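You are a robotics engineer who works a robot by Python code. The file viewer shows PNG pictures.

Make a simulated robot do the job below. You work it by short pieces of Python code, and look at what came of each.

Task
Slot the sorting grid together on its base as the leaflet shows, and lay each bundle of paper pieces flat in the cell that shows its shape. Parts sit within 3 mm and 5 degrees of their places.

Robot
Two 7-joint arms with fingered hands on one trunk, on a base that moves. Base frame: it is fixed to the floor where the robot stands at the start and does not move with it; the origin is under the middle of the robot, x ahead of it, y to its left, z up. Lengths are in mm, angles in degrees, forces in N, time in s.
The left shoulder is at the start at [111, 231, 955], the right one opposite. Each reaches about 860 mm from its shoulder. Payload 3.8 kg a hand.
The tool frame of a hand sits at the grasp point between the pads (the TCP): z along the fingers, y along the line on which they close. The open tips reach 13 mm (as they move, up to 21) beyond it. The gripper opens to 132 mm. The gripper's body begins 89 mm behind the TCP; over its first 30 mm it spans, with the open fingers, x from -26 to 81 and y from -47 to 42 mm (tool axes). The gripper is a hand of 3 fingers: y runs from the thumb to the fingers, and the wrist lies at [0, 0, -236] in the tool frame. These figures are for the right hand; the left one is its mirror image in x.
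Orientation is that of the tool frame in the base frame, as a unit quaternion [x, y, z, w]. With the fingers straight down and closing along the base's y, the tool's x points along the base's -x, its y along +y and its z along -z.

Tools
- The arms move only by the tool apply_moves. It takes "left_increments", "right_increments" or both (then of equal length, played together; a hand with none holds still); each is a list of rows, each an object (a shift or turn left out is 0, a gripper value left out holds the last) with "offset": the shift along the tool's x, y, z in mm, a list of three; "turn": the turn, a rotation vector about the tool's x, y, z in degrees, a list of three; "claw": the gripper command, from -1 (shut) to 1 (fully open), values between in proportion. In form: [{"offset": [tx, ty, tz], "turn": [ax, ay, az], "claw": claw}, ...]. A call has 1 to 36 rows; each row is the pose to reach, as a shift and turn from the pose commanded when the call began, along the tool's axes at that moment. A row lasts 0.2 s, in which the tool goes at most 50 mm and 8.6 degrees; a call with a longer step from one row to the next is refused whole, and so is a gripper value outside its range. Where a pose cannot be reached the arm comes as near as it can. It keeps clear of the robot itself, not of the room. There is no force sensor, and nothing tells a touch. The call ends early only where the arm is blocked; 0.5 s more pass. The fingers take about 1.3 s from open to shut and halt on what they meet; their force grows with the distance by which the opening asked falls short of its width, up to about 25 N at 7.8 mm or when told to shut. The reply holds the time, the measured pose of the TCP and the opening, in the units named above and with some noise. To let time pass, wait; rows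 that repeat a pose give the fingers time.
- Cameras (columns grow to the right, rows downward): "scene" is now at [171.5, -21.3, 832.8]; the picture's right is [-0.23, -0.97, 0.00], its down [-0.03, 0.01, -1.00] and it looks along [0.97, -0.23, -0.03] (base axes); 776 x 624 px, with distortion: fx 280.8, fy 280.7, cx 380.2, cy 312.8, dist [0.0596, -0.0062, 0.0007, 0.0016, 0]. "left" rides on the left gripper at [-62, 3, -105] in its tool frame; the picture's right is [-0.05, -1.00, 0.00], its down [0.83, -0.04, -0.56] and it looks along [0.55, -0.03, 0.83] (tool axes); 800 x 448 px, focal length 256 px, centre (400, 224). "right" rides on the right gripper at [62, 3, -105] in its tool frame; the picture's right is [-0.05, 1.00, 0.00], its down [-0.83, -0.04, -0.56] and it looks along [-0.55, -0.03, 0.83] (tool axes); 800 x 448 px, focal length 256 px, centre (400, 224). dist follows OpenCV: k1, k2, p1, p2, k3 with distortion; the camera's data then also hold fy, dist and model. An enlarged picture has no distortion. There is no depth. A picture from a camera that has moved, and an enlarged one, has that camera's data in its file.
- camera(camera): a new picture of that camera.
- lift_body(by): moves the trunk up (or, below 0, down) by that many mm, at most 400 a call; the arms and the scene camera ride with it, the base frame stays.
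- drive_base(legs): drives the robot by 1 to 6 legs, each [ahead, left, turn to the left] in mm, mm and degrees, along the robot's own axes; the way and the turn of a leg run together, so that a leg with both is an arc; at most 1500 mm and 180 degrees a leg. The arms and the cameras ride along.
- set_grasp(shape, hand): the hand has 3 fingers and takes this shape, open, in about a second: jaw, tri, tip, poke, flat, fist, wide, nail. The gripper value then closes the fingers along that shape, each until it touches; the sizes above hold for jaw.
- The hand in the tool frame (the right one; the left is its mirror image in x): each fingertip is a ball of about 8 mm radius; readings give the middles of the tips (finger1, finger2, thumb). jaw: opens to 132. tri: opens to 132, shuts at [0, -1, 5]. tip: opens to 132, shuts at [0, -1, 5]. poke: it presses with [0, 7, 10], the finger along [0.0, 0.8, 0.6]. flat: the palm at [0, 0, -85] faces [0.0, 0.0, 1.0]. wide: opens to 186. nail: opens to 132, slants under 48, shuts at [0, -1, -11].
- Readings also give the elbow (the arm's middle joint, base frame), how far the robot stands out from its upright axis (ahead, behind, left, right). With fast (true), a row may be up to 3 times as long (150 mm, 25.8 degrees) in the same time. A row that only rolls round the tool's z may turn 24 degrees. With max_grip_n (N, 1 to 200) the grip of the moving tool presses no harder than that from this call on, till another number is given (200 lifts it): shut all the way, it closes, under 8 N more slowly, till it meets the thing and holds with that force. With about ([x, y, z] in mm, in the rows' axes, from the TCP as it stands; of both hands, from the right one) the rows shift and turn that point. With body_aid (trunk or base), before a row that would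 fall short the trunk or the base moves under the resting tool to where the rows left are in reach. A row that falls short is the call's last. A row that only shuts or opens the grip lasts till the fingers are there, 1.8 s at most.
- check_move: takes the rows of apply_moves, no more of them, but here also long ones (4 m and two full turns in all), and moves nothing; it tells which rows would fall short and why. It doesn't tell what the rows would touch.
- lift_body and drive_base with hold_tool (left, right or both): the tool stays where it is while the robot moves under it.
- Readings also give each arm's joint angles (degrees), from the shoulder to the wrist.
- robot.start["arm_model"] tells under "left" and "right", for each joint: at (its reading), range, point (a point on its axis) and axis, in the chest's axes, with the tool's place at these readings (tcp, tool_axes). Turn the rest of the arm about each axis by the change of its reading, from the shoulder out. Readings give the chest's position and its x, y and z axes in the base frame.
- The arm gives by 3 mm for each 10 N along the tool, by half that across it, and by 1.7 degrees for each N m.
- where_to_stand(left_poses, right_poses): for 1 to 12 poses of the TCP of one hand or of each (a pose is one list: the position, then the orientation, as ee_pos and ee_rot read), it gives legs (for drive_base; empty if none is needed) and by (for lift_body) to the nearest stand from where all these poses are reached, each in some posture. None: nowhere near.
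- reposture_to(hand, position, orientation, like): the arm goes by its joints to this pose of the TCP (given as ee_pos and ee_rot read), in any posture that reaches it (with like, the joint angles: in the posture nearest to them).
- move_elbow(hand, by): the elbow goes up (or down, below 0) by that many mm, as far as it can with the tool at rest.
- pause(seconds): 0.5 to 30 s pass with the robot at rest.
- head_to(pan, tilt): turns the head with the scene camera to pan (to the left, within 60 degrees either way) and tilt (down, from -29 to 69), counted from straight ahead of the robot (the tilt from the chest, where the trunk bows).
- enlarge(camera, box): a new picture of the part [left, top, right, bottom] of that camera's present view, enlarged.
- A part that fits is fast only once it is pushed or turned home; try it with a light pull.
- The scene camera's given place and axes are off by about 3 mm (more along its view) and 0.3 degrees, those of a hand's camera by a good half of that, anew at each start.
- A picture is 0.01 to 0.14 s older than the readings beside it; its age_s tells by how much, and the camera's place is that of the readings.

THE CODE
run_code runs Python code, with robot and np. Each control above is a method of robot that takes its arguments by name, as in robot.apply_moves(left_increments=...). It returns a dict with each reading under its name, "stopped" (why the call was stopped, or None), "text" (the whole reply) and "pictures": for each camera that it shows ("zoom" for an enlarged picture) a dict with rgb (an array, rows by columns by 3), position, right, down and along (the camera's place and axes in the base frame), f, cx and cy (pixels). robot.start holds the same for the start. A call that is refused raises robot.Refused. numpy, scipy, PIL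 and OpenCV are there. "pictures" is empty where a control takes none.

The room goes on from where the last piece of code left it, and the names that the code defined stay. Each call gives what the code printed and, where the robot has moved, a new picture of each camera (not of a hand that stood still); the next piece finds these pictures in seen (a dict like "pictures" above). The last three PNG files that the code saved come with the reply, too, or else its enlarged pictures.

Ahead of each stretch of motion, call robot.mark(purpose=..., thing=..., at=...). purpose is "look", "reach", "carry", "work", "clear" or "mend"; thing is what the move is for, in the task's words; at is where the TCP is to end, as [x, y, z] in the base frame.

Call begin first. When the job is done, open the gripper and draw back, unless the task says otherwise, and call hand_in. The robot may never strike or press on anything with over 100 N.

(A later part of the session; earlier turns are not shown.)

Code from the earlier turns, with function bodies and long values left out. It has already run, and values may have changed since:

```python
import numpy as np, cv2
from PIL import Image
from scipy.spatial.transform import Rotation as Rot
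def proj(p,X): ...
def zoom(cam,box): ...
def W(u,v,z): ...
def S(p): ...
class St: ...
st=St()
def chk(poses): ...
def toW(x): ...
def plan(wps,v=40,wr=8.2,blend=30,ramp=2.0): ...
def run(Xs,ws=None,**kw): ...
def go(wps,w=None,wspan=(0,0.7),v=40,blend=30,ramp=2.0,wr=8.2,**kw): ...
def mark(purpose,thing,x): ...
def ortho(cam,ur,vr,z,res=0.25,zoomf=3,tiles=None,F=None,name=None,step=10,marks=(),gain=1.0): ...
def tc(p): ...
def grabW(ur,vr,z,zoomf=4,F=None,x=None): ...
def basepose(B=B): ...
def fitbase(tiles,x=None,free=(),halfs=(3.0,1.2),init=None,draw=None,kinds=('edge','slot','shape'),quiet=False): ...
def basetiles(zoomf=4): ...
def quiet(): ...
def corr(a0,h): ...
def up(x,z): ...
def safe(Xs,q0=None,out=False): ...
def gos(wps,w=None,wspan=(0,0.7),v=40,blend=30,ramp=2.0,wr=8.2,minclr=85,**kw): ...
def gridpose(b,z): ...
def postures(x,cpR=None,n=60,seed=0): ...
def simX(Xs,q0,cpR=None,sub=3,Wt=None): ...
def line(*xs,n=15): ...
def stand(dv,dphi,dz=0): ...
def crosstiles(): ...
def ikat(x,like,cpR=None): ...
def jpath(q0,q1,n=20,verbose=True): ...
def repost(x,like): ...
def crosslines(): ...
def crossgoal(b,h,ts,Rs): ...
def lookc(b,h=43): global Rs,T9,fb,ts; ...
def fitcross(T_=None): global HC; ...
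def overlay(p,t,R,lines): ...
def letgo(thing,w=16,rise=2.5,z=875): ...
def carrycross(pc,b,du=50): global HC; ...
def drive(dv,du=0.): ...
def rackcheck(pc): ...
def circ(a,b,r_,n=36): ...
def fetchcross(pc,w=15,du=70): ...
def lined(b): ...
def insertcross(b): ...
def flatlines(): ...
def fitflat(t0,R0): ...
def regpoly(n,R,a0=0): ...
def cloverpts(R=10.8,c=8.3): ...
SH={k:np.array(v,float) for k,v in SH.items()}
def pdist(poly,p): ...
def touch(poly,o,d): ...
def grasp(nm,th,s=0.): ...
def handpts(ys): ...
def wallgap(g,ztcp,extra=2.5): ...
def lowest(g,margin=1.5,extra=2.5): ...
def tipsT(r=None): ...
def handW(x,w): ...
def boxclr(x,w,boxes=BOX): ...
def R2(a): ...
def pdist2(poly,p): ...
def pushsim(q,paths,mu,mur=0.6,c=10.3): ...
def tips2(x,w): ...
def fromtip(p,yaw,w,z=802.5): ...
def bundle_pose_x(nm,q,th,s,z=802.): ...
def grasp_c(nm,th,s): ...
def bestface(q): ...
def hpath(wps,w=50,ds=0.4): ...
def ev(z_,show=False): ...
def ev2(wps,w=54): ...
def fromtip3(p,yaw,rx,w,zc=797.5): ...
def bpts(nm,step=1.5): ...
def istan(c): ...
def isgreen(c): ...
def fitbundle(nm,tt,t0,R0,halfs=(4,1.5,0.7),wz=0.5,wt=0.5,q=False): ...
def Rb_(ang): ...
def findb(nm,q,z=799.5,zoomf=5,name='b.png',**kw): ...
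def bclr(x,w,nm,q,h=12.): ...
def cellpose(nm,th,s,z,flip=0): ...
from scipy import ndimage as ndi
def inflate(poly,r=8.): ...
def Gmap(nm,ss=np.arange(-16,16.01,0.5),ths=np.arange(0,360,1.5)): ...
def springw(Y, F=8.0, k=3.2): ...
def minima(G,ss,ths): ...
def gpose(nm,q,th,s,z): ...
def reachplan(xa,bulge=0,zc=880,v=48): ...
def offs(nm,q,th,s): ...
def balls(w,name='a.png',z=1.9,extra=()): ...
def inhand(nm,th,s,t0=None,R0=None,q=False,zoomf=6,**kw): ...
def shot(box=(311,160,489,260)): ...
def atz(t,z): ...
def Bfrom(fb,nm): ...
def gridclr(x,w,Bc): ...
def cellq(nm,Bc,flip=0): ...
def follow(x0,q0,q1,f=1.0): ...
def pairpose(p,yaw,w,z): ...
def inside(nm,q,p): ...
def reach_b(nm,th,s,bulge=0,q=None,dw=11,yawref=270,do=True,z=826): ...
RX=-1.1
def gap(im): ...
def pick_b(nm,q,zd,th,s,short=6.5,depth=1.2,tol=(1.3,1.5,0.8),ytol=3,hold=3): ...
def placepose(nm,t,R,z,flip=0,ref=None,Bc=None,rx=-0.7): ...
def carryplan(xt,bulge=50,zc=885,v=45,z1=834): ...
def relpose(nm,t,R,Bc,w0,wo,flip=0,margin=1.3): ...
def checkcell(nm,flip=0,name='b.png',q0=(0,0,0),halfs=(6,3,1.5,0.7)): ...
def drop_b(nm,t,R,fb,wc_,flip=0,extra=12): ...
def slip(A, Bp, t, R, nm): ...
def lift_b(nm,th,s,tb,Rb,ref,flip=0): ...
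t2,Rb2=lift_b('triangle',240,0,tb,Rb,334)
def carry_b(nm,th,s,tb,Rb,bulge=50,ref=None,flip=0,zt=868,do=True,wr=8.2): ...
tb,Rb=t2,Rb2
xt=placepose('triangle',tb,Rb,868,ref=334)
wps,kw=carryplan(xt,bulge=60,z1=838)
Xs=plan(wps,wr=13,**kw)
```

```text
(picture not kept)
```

```python
def mkrows(poses,claws=None):
    rows=[];prev=np.zeros(3)
    for i,(p,R) in enumerate(poses):
        rv=Rot.from_matrix(st.R.T@R).as_rotvec();n=np.linalg.norm(rv)
        if n>1e-6:
            alt=rv*(1-2*np.pi/n)
            if np.linalg.norm(alt-prev)<np.linalg.norm(rv-prev):rv=alt
        prev=rv
        row=dict(offset=[float(a) for a in st.R.T@(p-st.p)],turn=[float(a) for a in np.degrees(rv)])
        if claws is not None and claws[i] is not None: row['claw']=float(claws[i])
        rows.append(row)
    return rows
print(np.round([r_['turn'] for r_ in mkrows([toW(x) for x in Xs])][-8:],1))
t2,Rb2,fb=carry_b('triangle',240,0,tb,Rb,bulge=60,ref=334,wr=13)
```

```text
[[   0.1    2.6 -155.8]
 [   0.     2.8 -168.6]
 [  -0.     2.9 -181.4]
 [  -0.1    3.1 -194.2]
 [  -0.2    3.3 -207. ]
 [  -0.2    3.4 -214.6]
 [  -0.3    3.4 -218.3]
 [  -0.3    3.4 -219.6]]
[967.9 524.4 868.  335.4  -0.7   0. ] 22 (141, np.float64(0.0), array([  53.,  119., -119.,   74.,  -24.,   46.,   57.]), array([ 742.,  481., 1294.]))
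t 294.0 stop None | meas [967.11 522.65 868.4  334.96  -0.33   0.11] | err [-0.8  -1.73  0.4  -0.45  0.37  0.11] | w 22.8 | q [  52.  118. -117.   74.  -25.   45.   57.] elb [ 741.  482. 1297.] clr 194 chest z 1181
[[-11.7  16.4   4.4]
 [ 12.2  16.    4.3]
 [ -0.1 -16.3   3.6]] (315, 307, 475, np.float64(18.4))
triangle fit n 51 of 85 mad 0.02 mean edge -0.00 change [ 0.06  0.13 -0.51  3.23 -2.35  0.41  0.05]
  t=nan in hand [-1.19  1.82  0.04] yaw -29.52 tilt [1.3 4.7]
base fit n 346 mad 0.051 | centre [930.39 519.89 799.1 ] yaw 4.793 tilt [-0.59 -0.22] {} {'circle': 24, 'clover1': 9, 'clover3': 9, 'edge': 25, 'rect': 94, 'slot': 6, 'square': 95, 'trap': 12, 'tri': 72}
at 294 s; pictures: scene, left, a.png
```

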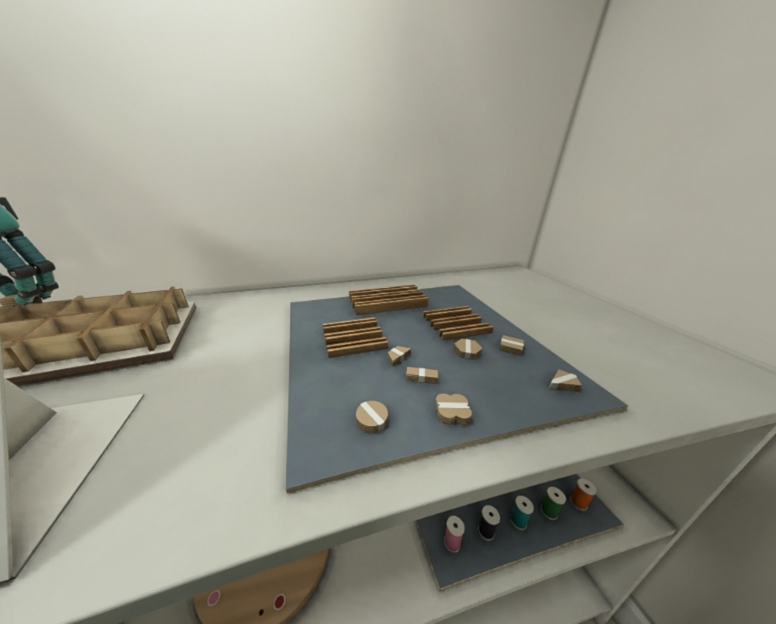

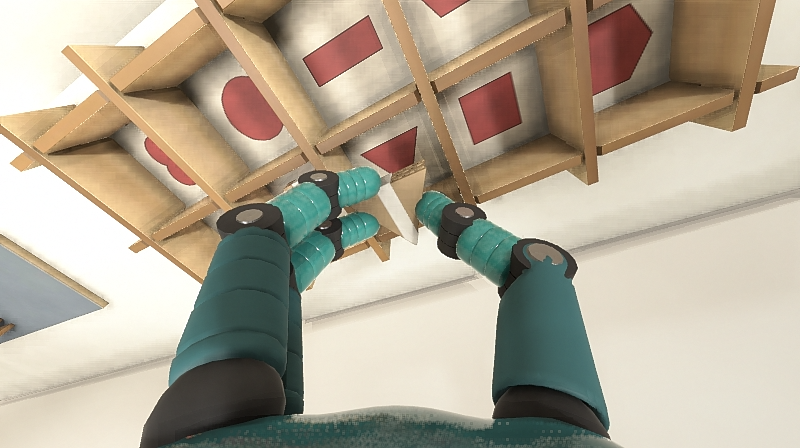

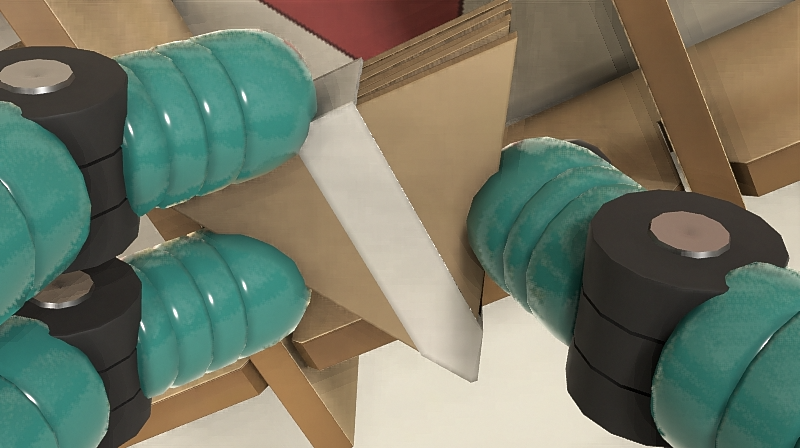

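```python
def drop_b(nm,t,R,fb,wc_,flip=0,extra=12,tol=1.3,pen=3):
    Bc=Bfrom(fb,nm);xr=relpose(nm,t,R,Bc,wc_-pen,wc_+extra,flip=flip)
    gos([xr],v=6,ramp=1.5)
    fb2=fitbase(basetiles(),halfs=(3,1.2));x2=placepose(nm,t,R,xr[2],flip=flip,ref=xr[3],Bc=Bfrom(fb2,nm));print('left',(x2-xr).round(2),'floor z',Bfrom(fb2,nm)['z']-Bc['z'])
    if tol<np.linalg.norm((x2-xr)[:2])<4:run([x2]);xr=x2
    mark('clear',nm+' bundle',up(xr,872))
    run([xr],[wc_+extra]);return checkcell(nm,flip)
res=drop_b('triangle',t2,Rb2,fb,24.7,pen=6,extra=13)
```

```text
release [966.05 523.48 853.   335.27  -0.7    0.  ] drop 43.0
t 295.1 stop None | meas [964.73 521.34 852.2  334.92  -0.33   0.11] | err [-1.32 -2.15 -0.8  -0.35  0.37  0.11] | w 22.8 | q [  51.  117. -119.   74.  -23.   43.   56.] elb [ 748.  478. 1290.] clr 187 chest z 1181
base fit n 279 mad 0.046 | centre [930.54 519.87 798.68] yaw 4.761 tilt [-0.59 -0.2 ] {} {'circle': 24, 'clover1': 7, 'clover3': 7, 'edge': 25, 'rect': 94, 'slot': 5, 'square': 71, 'trap': 11, 'tri': 35}
left [ 0.15 -0.04  0.   -0.03  0.    0.  ] floor z -0.42220227988673287
t 296.6 stop None | meas [964.67 521.63 852.5  334.96  -0.33   0.11] | err [-1.39 -1.85 -0.5  -0.31  0.37  0.11] | w 40.8 | q [  51.  117. -119.   74.  -23.   43.   56.] elb [ 746.  480. 1292.] clr 187 chest z 1181
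base fit n 297 mad 0.043 | centre [931.14 519.71 798.77] yaw 4.731 tilt [-0.51 -0.24] {} {'circle': 24, 'clover1': 7, 'clover3': 7, 'edge': 25, 'rect': 94, 'slot': 5, 'square': 74, 'trap': 13, 'tri': 48}
triangle fit n 18 of 85 mad 0.02 mean edge -0.01 change [ 5.66  8.33  0.   -0.   -0.01  1.46  0.  ]
triangle at [969.98 531.28 809.67] angle 6.19
==> triangle off a,b [5.66 8.33] turn 1.5 top 11.2
at 297 s; pictures: scene, left, b.png
```

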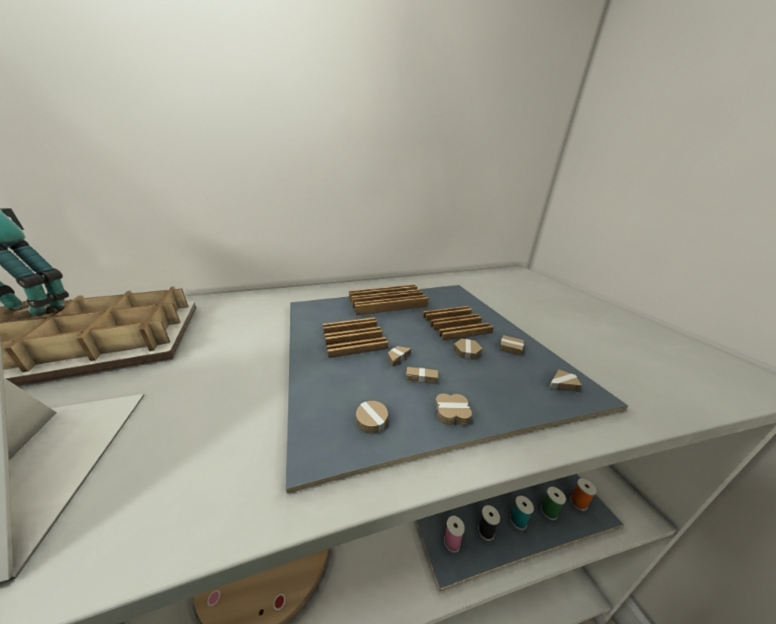

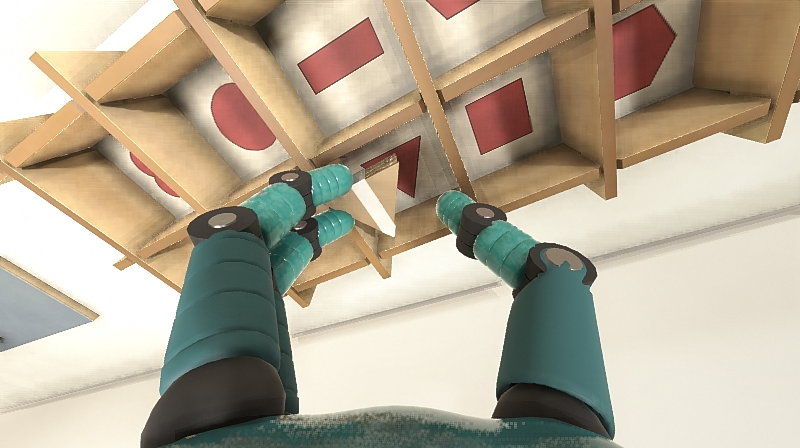

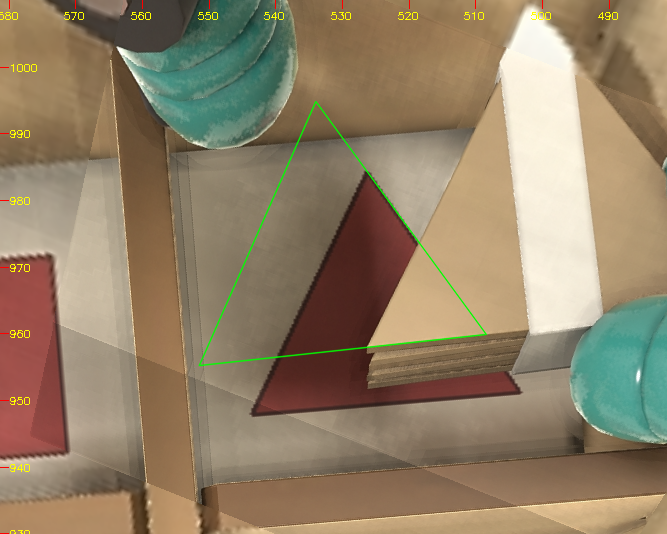

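```python
t3,R3,tt=inhand('triangle',240,0,t2+[0,11,2],Rb2,halfs=(5,3,1.5,0.7))
Image.fromarray(shot((290,145,468,245))['rgb']).save('a.png')
Bc=res[1];tp,tR=toW(st.x);bp,bR=basepose(Bc)
for zz in(0,-11.2):print((np.array([bR.T@(tp+tR@(t3+R3@np.r_[p,zz])-bp) for p in SH['triangle']])-[34,0,0]).round(1))
print(tipsT())
Image.fromarray(zoom('scene',[0,270,110,358])['rgb']).save('b.png')
```

```text
triangle fit n 65 of 85 mad 0.06 mean edge -0.00 change [ -0.11  -1.46  -3.19 -10.31   6.06  -1.08   0.03]
  t=nan in hand [-0.63 13.88  5.34] yaw -28.40 tilt [ 1.4 -7.2]
[[ 18.6 -11.4  47.2]
 [-18.5  10.8  48.1]
 [-19.  -32.2  52.8]]
[[ 17.6 -12.6  36.1]
 [-19.5   9.6  37. ]
 [-20.  -33.4  41.7]]
[[-11.4  30.1   5.8]
 [ 11.4  30.8   5.1]
 [ -0.1 -28.7   3.8]]
at 297 s; pictures: a.png, b.png
```

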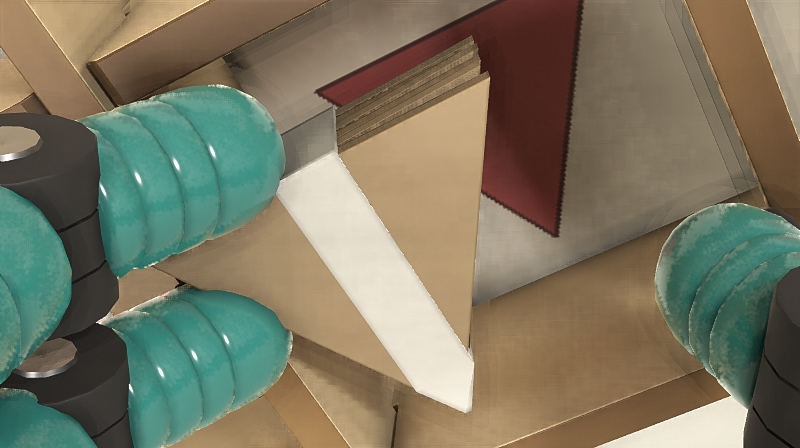

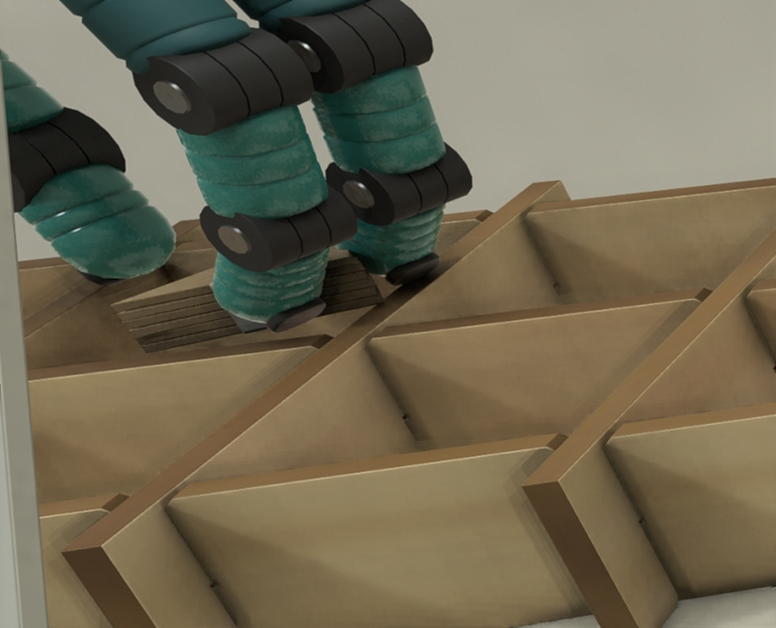

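```python
def lowz(x,t,R,nm):
    tp,tR=toW(x);return np.array([S(tp+tR@(t+R@np.r_[p,-11.2])) for p in SH[nm]])
ZS=780.4
xs=np.array([935,245,800,335,6,0.]);xs[2]+=ZS+2.2-lowz(xs,t3,R3,'triangle')[:,2].min();print(xs,lowz(xs,t3,R3,'triangle').round(1),handW(xs,44)[0][:,2].min()-8)
x0=st.x.copy()
wps=[up(x0,872),np.r_[1020,518,874,335,1,0],np.r_[1032,400,874,335,3,0],np.r_[1000,290,868,335,5,0],up(xs,830),xs]
Xs=plan(wps,v=[9,22,38,38,30,10],blend=[8,25,40,40,15,0]);print(len(Xs),safe(Xs),chk([toW(x) for x in Xs]).split('\n')[0])
bp,bR=basepose(Bc)
for x in Xs:
    L=lowz(x,t3,R3,'triangle');c=bR.T@(W(*L.mean(0))-bp);print(x[:3].round(),'tri a,b',c[:2].round(),'low %.0f'%(L[:,2].min()-Bc['z']),end=' | ')
```

```text
[935.   245.   801.35 335.     6.     0.  ] [[953.4 234.8 782.6]
 [914.6 254.  783.6]
 [917.4 210.8 783.9]] 784.8205047393282
18 (160, np.float64(0.0), array([  67.,   99., -103.,   92.,  -80.,   49.,  130.]), array([ 793.,  398., 1239.])) every row is in reach
[966. 523. 855.] tri a,b [ 27. -12.] low 38 | [966. 523. 862.] tri a,b [ 27. -12.] low 45 | [969. 523. 871.] tri a,b [ 30. -13.] low 54 | [989. 521. 873.] tri a,b [ 50. -16.] low 56 | [1011.  515.  874.] tri a,b [ 71. -23.] low 57 | [1023.  488.  874.] tri a,b [ 81. -52.] low 57 | [1027.  452.  874.] tri a,b [ 82. -88.] low 57 | [1029.  416.  874.] tri a,b [  81. -124.] low 57 | [1025.  380.  873.] tri a,b [  75. -159.] low 56 | [1016.  346.  871.] tri a,b [  63. -192.] low 54 | [1005.  312.  868.] tri a,b [  49. -225.] low 51 | [988. 285. 860.] tri a,b [  30. -250.] low 43 | [967. 267. 849.] tri a,b [   8. -266.] low 32 | [946. 253. 837.] tri a,b [ -14. -279.] low 19 | [936. 245. 821.] tri a,b [ -26. -285.] low 4 | [935. 245. 811.] tri a,b [ -26. -285.] low -6 | [935. 245. 804.] tri a,b [ -26. -285.]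 low -14 | [935. 245. 801.] tri a,b [ -26. -285.] low -16 |
at 297 s; pictures: scene
```

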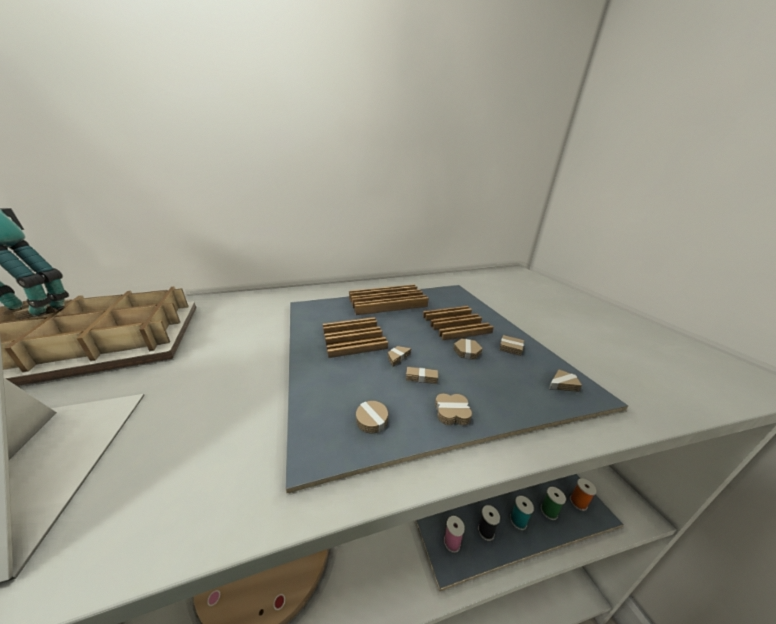

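```python
mark('mend','triangle bundle',xs)
r=run(Xs);print(tipsT())
t4,R4,tt=inhand('triangle',240,0,t3,R3,halfs=(5,3,1.5,0.7))
print(lowz(st.x,t4,R4,'triangle').round(1))
Image.fromarray(shot((290,145,468,245))['rgb']).save('a.png')
sc=robot.camera(camera='scene')['pictures']['scene'];uv=proj(sc,W(930,235,790))[0]
Image.fromarray(zoom('scene',[uv[0]-45,uv[1]-40,uv[0]+45,uv[1]+32])['rgb']).save('b.png')
```

```text
t 300.7 stop None | meas [931.54 244.34 801.3  334.89   5.76  -0.12] | err [-3.46 -0.66 -0.05 -0.11 -0.24 -0.12] | w 37.1 | q [  67.  100. -103.   93.  -81.   49.  131.] elb [ 795.  400. 1239.] clr 158 chest z 1181
[[-11.6  27.    5.9]
 [ 11.6  27.    5.6]
 [ -0.1 -28.7   3.8]]
triangle fit n 65 of 85 mad 0.02 mean edge -0.00 change [ 2.07  3.79  2.12  2.96  1.69 -1.89 -0.18]
  t=nan in hand [-0.58  9.33  3.78] yaw -26.38 tilt [ 4.3 -5.4]
[[954.9 238.5 783.9]
 [916.9 258.9 787.2]
 [918.2 215.6 785.3]]
at 301 s; pictures: scene, left, a.png, b.png
```

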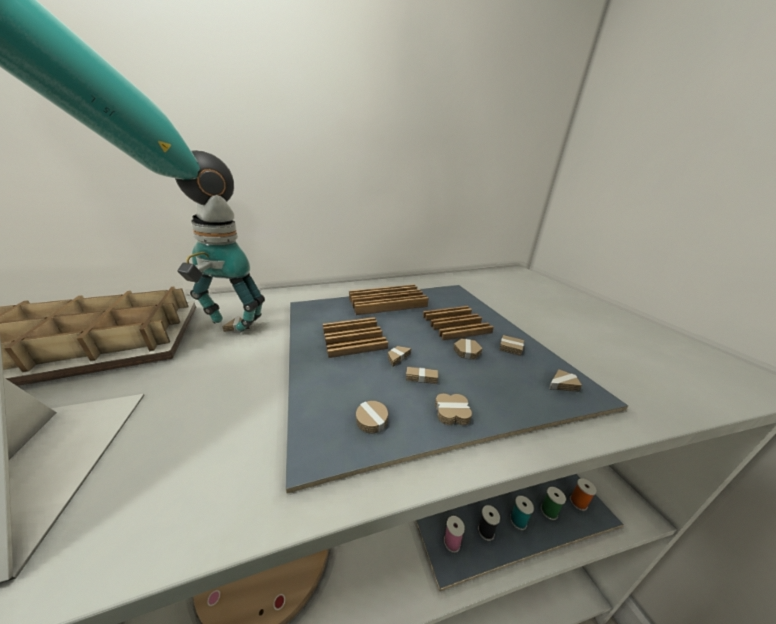

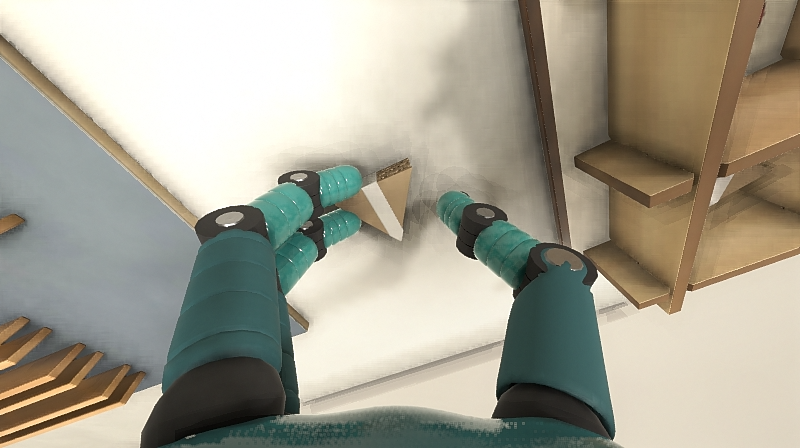

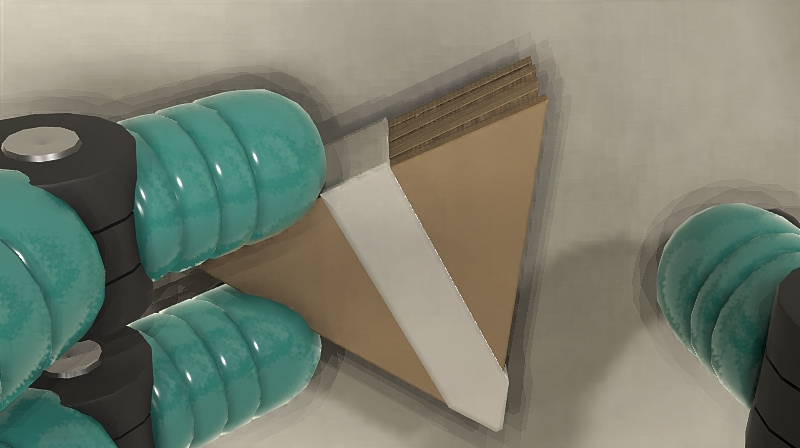

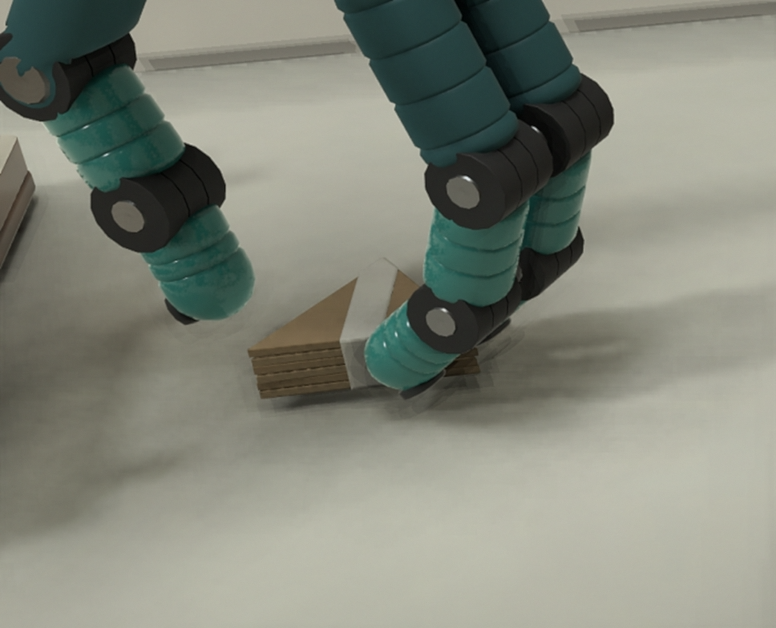

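```python
tl=grabW((950,1040),(110,190),787.5,zoomf=5)
o=ortho('left',(950,1040),(100,200),787.5,res=0.15,tiles=tl,name='a.png')
o=ortho('scene',(900,1060),(60,220),787.5,res=0.25,zoomf=6,name='b.png')
o=ortho('right',(900,1060),(60,220),787.5,res=0.25,zoomf=6,name='c.png')
```

```text
at 301 s; pictures: a.png, b.png, c.png
```

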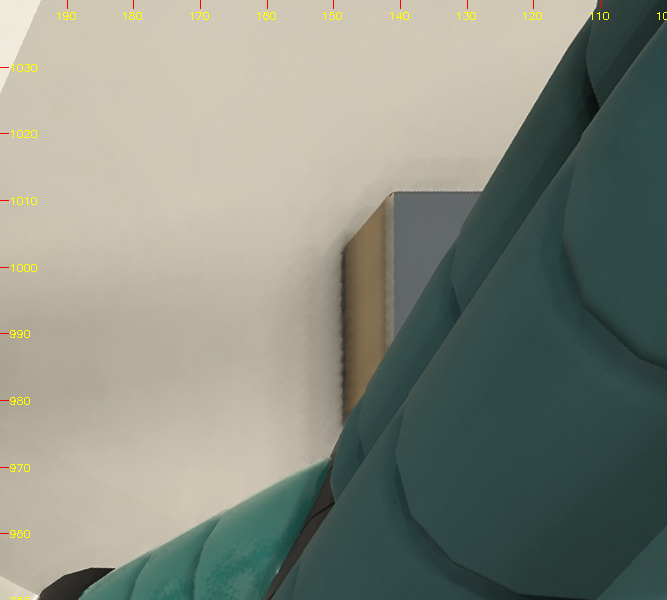

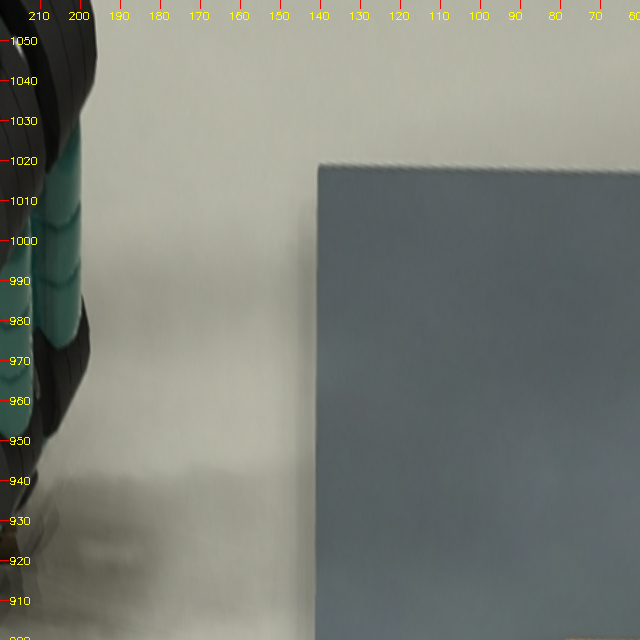

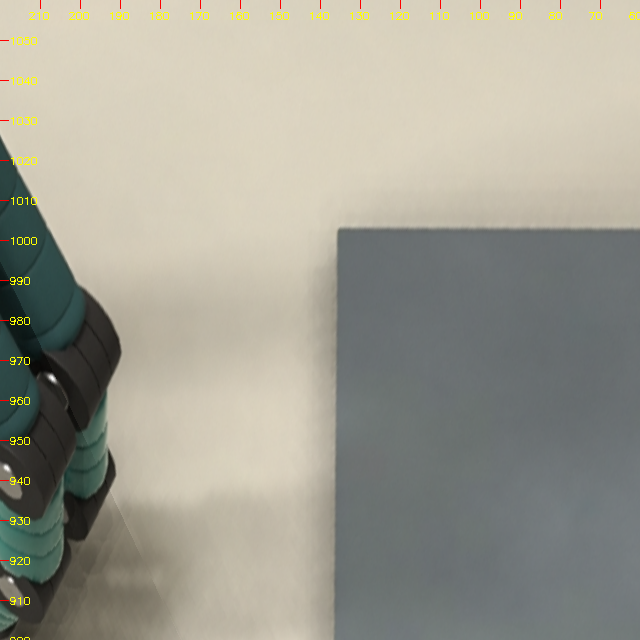

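```python
HK=np.array([1010.5,141.5])
xh=np.array([1020,155,800,240,5,0.])
L=lowz(xh,t4,R4,'triangle');print(L.round(1))
f=(L[2]-L[0])[:2];xh[3]+=120-np.degrees(np.arctan2(f[1],f[0]));L=lowz(xh,t4,R4,'triangle');f=(L[2]-L[0])[:2];f/=np.linalg.norm(f);n=np.array([-f[1],f[0]])
xh[:2]+=HK-n*5-(L[0,:2]+f*10);xh[2]+=ZS+2.5-(handW(xh,38)[0][:,2].min()-8)
print(xh.round(1),lowz(xh,t4,R4,'triangle').round(1),np.degrees(np.arctan2(n[1],n[0])))
MAT=[((590,1010.5),(-270,141.5),0.5)]
print(boxclr(xh,38,MAT),boxclr(xh+[-22,-2,0,0,0,0],38,MAT))
wps=[up(st.x,812)+[5,-3,0,-4,0,0],up(xh,812)+[0,12,0,8,0,0],xh]
Xs=plan(wps,v=[10,30,8],blend=[8,10,0]);print(len(Xs),safe(Xs),min(boxclr(x,38,MAT)[0] for x in Xs),chk([toW(x) for x in Xs]).split('\n')[0])
assert 'every row' in chk([toW(x) for x in Xs])
mark('mend','triangle bundle',xh);r=run(Xs);print(tipsT())
t5,R5,tt=inhand('triangle',240,0,t4,R4,halfs=(5,3,1.5,0.7));L=lowz(st.x,t5,R5,'triangle');print(L.round(1))
tl=grabW((970,1050),(110,190),787.5,zoomf=4)
o=ortho('left',(960,1060),(100,200),787.5,res=0.15,tiles=tl,name='a.png',marks=[L[:,:2]])
```

```text
[[1011.5  135.9  782.5]
 [1035.2  171.9  785.7]
 [ 992.   174.5  784.5]]
[1027.3  154.9  798.7  243.2    5.     0. ] [[1019.8  135.3  781.2]
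 [1041.5  172.7  784.4]
 [ 998.2  172.8  783.2]] -149.99999999999972
[6.6] [4.7]
15 (134, np.float64(0.0), array([ 64.,  83., -92.,  61., -67.,  53.,  20.]), array([ 809.,  329., 1184.])) 6.6 every row is in reach
t 304.6 stop None | meas [1024.34  153.11  799.9   243.03    4.97   -0.04] | err [-2.93 -1.81  1.23 -0.16 -0.03 -0.04] | w 38.4 | q [ 64.  84. -92.  62. -68.  52.  21.] elb [ 808.  331. 1185.] clr 138 chest z 1183
[[-12.5  25.6   4.5]
 [ 11.9  26.7   4.5]
 [ -0.1 -28.7   3.8]]
triangle fit n 62 of 85 mad 0.02 mean edge -0.01 change [ 1.08  3.71 -1.88 -2.14 -1.2   5.4  -0.03]
  t=nan in hand [-1.42  5.72  5.95] yaw -31.86 tilt [ 2.3 -6.8]
[[1025.5  134.2  779.8]
 [1043.6  173.6  781.6]
 [1000.5  169.5  781.8]]
at 305 s; pictures: scene, left, a.png
```

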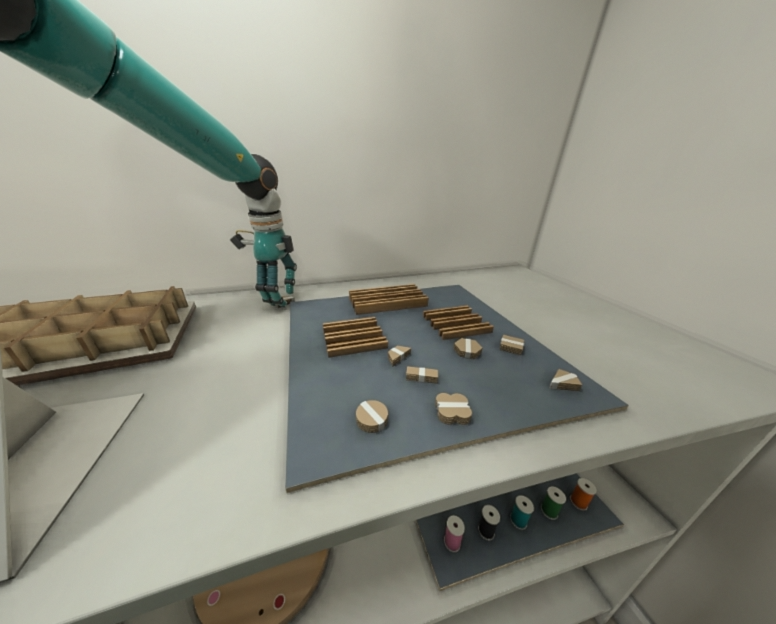

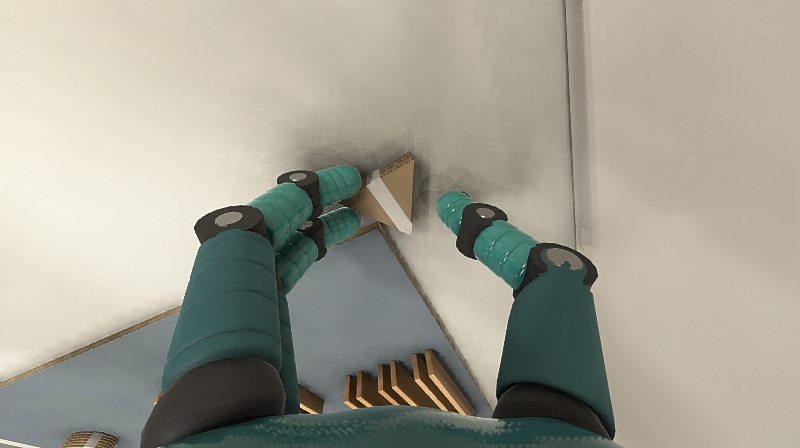

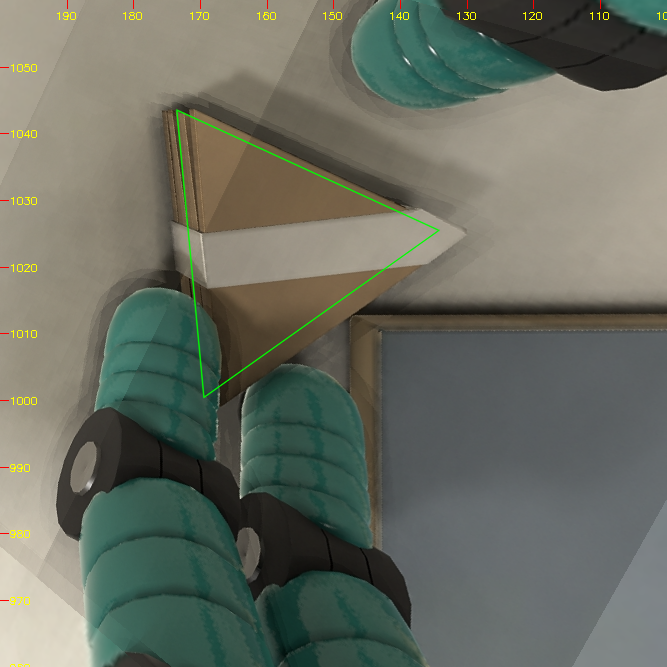

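```python
q,zd=findb('triangle',(1023.2,159.1,-84.7),z=792,wz=0.2,wt=1,halfs=(3,1.5,0.7))
xg=gpose('triangle',q,180,0,zd+1.4);xg[4]=RX;print(xg)
_,R=toW(st.x);back=st.x+np.r_[S(R@np.array([0,5.,0]))[:2],3,0,0,0]
wps=[back,up(back,zd+22)+[0,0,0,-8,-2,0],up(xg,zd+22)+[0,0,0,5,0,0],up(xg,zd+19)]
Xs=plan(wps,v=[5,10,20,10],blend=[3,8,6,0],ramp=1.5);t=np.arange(1,len(Xs)+1)/len(Xs);ws=st.w+(49-st.w)*np.clip(t/0.4,0,1)
ZM=ZS
print(len(Xs),[bclr(x,w,'triangle',q) for x,w in zip(Xs,ws)],safe(Xs));ZM=787.5
assert 'every row' in chk([toW(x) for x in Xs])
mark('mend','triangle bundle',xg);r=run(Xs,list(ws))
q,zd=findb('triangle',q,z=zd,wz=0.3,wt=1,halfs=(5,3,1.5,0.7))
```

```text
triangle fit n 63 of 85 mad 0.06 mean edge -0.02 change [ 1.09 -0.13 -0.7   0.02  0.07  0.04  0.  ]
triangle at [1023.17  158.01  791.3 ] angle -84.66
[1023.72  152.08  792.7   185.34   -1.1     0.  ]
10 [np.float64(1.3), np.float64(4.2), np.float64(8.5), 99, 99, 99, 99, 99, 99, np.float64(10.7)] (128, np.float64(0.0), array([ 63.,  80., -87.,  54., -67.,  63., -40.]), array([ 811.,  314., 1175.]))
t 307.1 stop None | meas [1021.26  151.24  809.9   185.13   -1.03    0.06] | err [-2.46 -0.84 -0.4  -0.21  0.07  0.06] | w 48.9 | q [ 62.  81. -86.  55. -68.  63. -40.] elb [ 807.  318. 1173.] clr 129 chest z 1183
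triangle fit n 85 of 85 mad 0.06 mean edge 0.01 change [ 0.73 -0.06  0.26  0.02  0.01 -0.53 -0.01]
triangle at [1023.18  157.27  791.56] angle -85.19
at 307 s; pictures: scene, left, b.png
```

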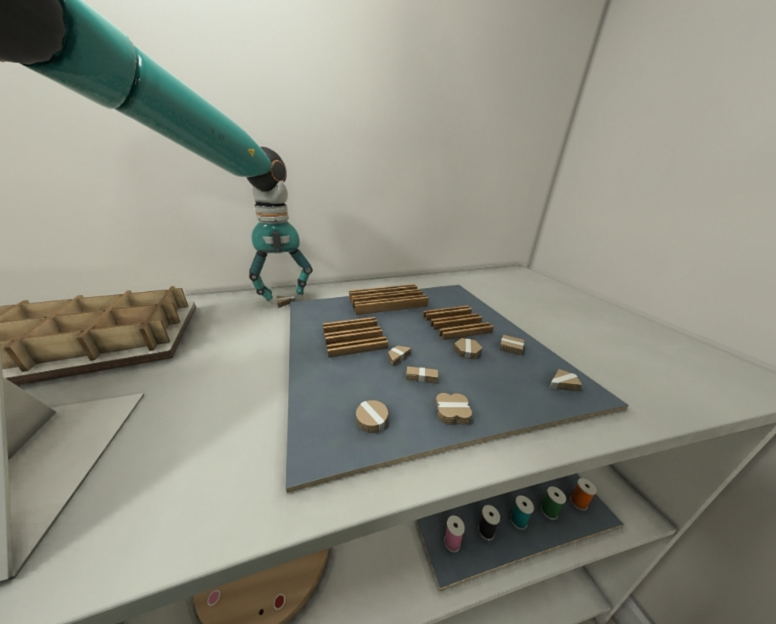

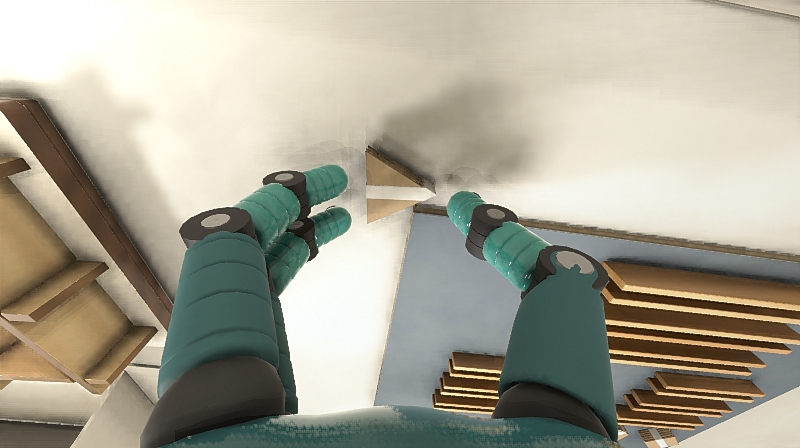

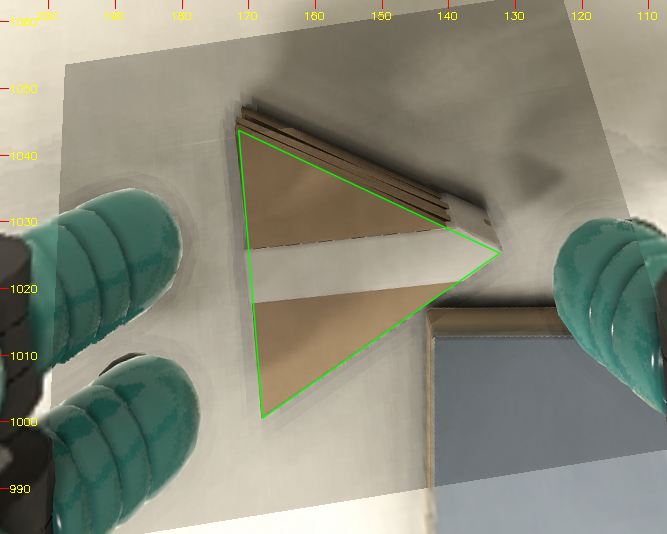

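```python
tb,Rb=pick_b('triangle',q,zd,180,0,short=6,hold=2,tol=(0.8,1.5,0.8),depth=1.3)
if abs(tb[0])<2.5 and tb[2]<2.6:
    t2,Rb2=lift_b('triangle',180,0,tb,Rb,274)
    carry_b('triangle',180,0,t2,Rb2,bulge=0,ref=274,do=False)
```

```text
t 308.2 stop None | meas [1020.87  149.21  794.5   184.68   -0.8     0.05] | err [-2.8  -2.13  1.64 -0.13  0.3   0.05] | w 48.6 | q [ 61.  79. -85.  53. -68.  62. -41.] elb [ 811.  308. 1164.] clr 119 chest z 1182
triangle fit n 74 of 85 mad 0.04 mean edge -0.01 change [-0.52  0.62 -0.78  0.03  0.07 -0.37 -0.03]
triangle at [1023.75  157.84  790.78] angle -85.56
left to go (tool) [-0.58  0.5   0.79] yaw -0.4
open gap (168, 181, 606, np.float64(48.5))
t 309.3 stop None | meas [1020.96  148.31  793.8   184.79   -0.68    0.16] | err [-2.72 -3.03  0.94 -0.02  0.42  0.16] | w 35.6 | q [ 61.  79. -85.  53. -68.  62. -41.] elb [ 810.  310. 1161.] clr 119 chest z 1182
[[-12.   22.7   3.6]
 [ 13.   22.8   3.8]
 [  0.8 -26.    3.1]] gap (240, 246, 564, np.float64(36.1)) contact 37.49999999999948
triangle fit n 55 of 85 mad 0.07 mean edge 0.01 change [ 1.37 -0.61  0.08  0.97  1.17 -1.9  -0.03]
  t=nan in hand [0.61 4.58 1.82] yaw -88.11 tilt [ 1.  -1.2]
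t 310.8 stop None | meas [1020.24  151.23  813.4   184.79   -1.03    0.06] | err [-3.43 -0.12  0.54 -0.02  0.07  0.06] | w 33.1 | q [ 62.  81. -85.  56. -69.  64. -40.] elb [ 806.  318. 1173.] clr 127 chest z 1181
[[-12.1  23.6   3.8]
 [ 12.1  23.3   4.4]
 [  0.5 -27.    4.2]] (240, 246, 564, np.float64(36.1)) (242, 246, 560, np.float64(35.5)) slip px (0.986, -2)
triangle fit n 57 of 85 mad 0.08 mean edge -0.01 change [ 0.76  2.23  3.09  2.17  9.38 -6.56 -0.01]
  t=nan in hand [-1.54  3.68 -1.29] yaw -81.77 tilt [  3.4 -10.5]
[970.9 522.4 868.  282.9  -0.7   0. ] 18 (128, np.float64(0.0), array([  48.,  117., -114.,   73.,  -23.,   47.,    4.]), array([ 746.,  476., 1292.]))
at 311 s; pictures: scene, left, b.png, a.png
```

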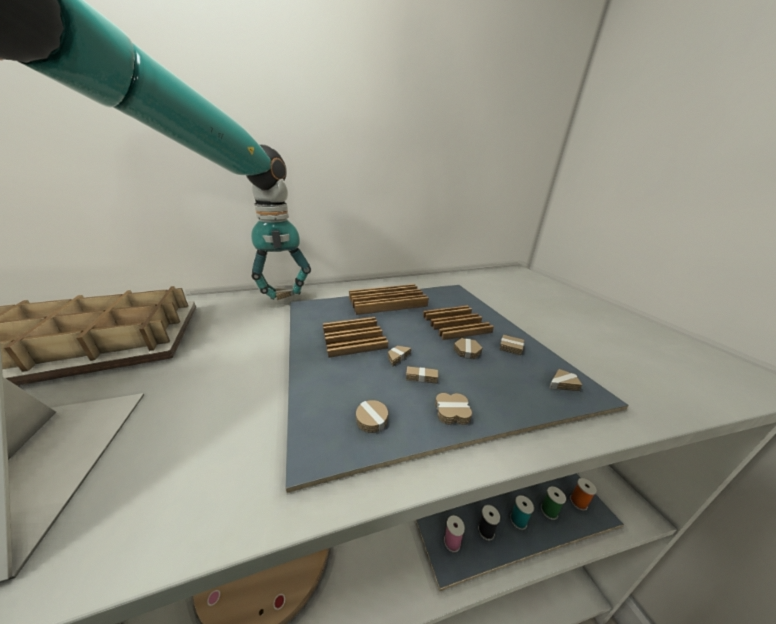

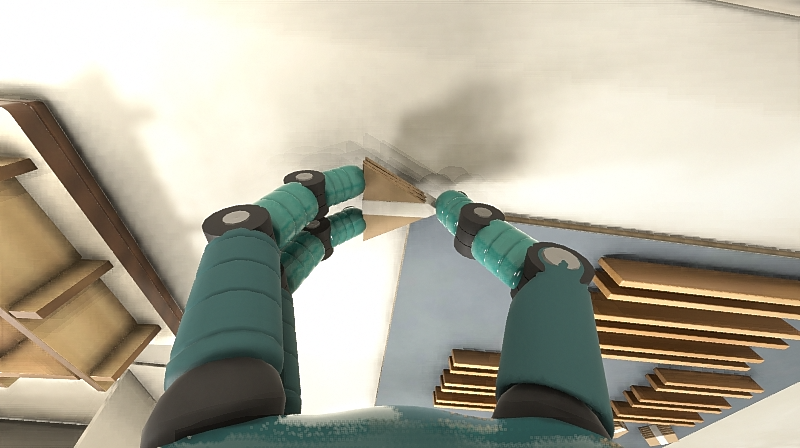

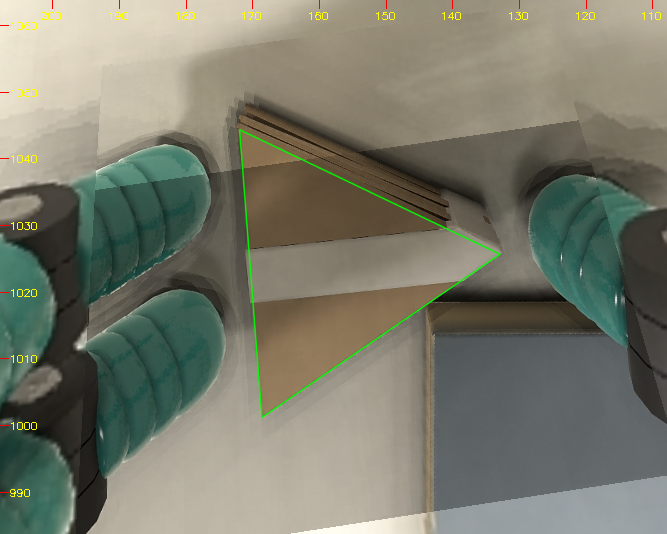

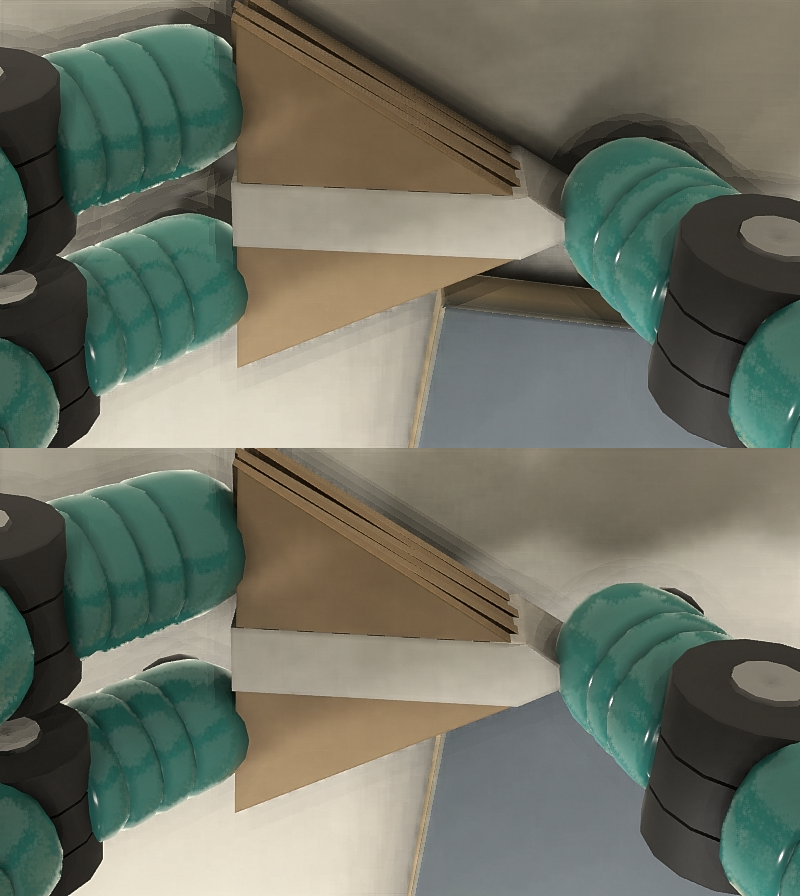

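```python
def istan(c):return c[0]>70 and c[0]>c[1]*1.07 and c[1]>c[2]*1.08 and c[2]>0.42*c[0]
_inh=inhand
def inhand(nm,th,s,t0=None,R0=None,**kw):
    if t0 is not None:
        y=np.arctan2(R0[1,0],R0[0,0]);ca=np.array([np.cos(y),np.sin(y),0]);R0=np.stack([ca,np.cross([0,0,-1.],ca),[0,0,-1.]],1)
        kw={**dict(wz=0.3,wt=0.3,halfs=(2,1.2,0.7)),**kw}
    else:kw={**dict(wz=0.15,wt=0.3),**kw}
    return _inh(nm,th,s,t0,R0,**kw)
t2,Rb2,tt=inhand('triangle',180,0,tb,Rb)
def showfit(nm,t,R,name='b.png'):
    A=shot((300,150,496,260));im=A['rgb'].copy();P=t+np.c_[SH[nm],np.zeros(len(SH[nm]))]@R.T
    cv2.polylines(im,[np.round(proj(tc(A),P)*16).astype(np.int32)],True,(255,0,255),1,cv2.LINE_AA,4);Image.fromarray(im).save(name)
if abs(np.degrees(np.arctan2(Rb2[1,0],Rb2[0,0]))+88.5)<2.5:
    tb,Rb=t2,Rb2
    t2,Rb2,fb=carry_b('triangle',180,0,tb,Rb,bulge=0,ref=274)
showfit('triangle',t2,Rb2)
```

```text
triangle fit n 55 of 85 mad 0.08 mean edge 0.01 change [-0.23  0.28 -0.17  0.43  0.26 -0.23  0.01]
  t=nan in hand [0.32 4.8  1.99] yaw -87.88 tilt [ 0.4 -0.2]
[970.7 524.  868.  276.8  -0.7   0. ] 18 (128, np.float64(0.0), array([  48.,  117., -114.,   72.,  -23.,   47.,   -2.]), array([ 746.,  476., 1292.]))
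t 314.8 stop None | meas [969.89 523.04 868.   276.39  -0.56   0.27] | err [-0.85 -0.98  0.   -0.38  0.14  0.27] | w 33.9 | q [  51.  118. -117.   73.  -24.   46.   -2.] elb [ 745.  479. 1292.] clr 196 chest z 1181
[[-12.1  23.6   3.8]
 [ 12.1  23.3   4.4]
 [  0.5 -27.    4.2]] (242, 245, 559, np.float64(35.4))
triangle fit n 72 of 85 mad 0.06 mean edge -0.02 change [ 0.28 -0.21 -0.49  1.   -0.08  0.45  0.08]
  t=nan in hand [0.55 4.53 2.48] yaw -88.33 tilt [1.  0.1]
base fit n 274 mad 0.018 | centre [931.01 519.06 798.59] yaw 4.801 tilt [-0.6  0.4] {} {'edge': 63, 'rect': 57, 'square': 61, 'trap': 65, 'tri': 28}
at 315 s; pictures: scene, left, a.png, b.png
```

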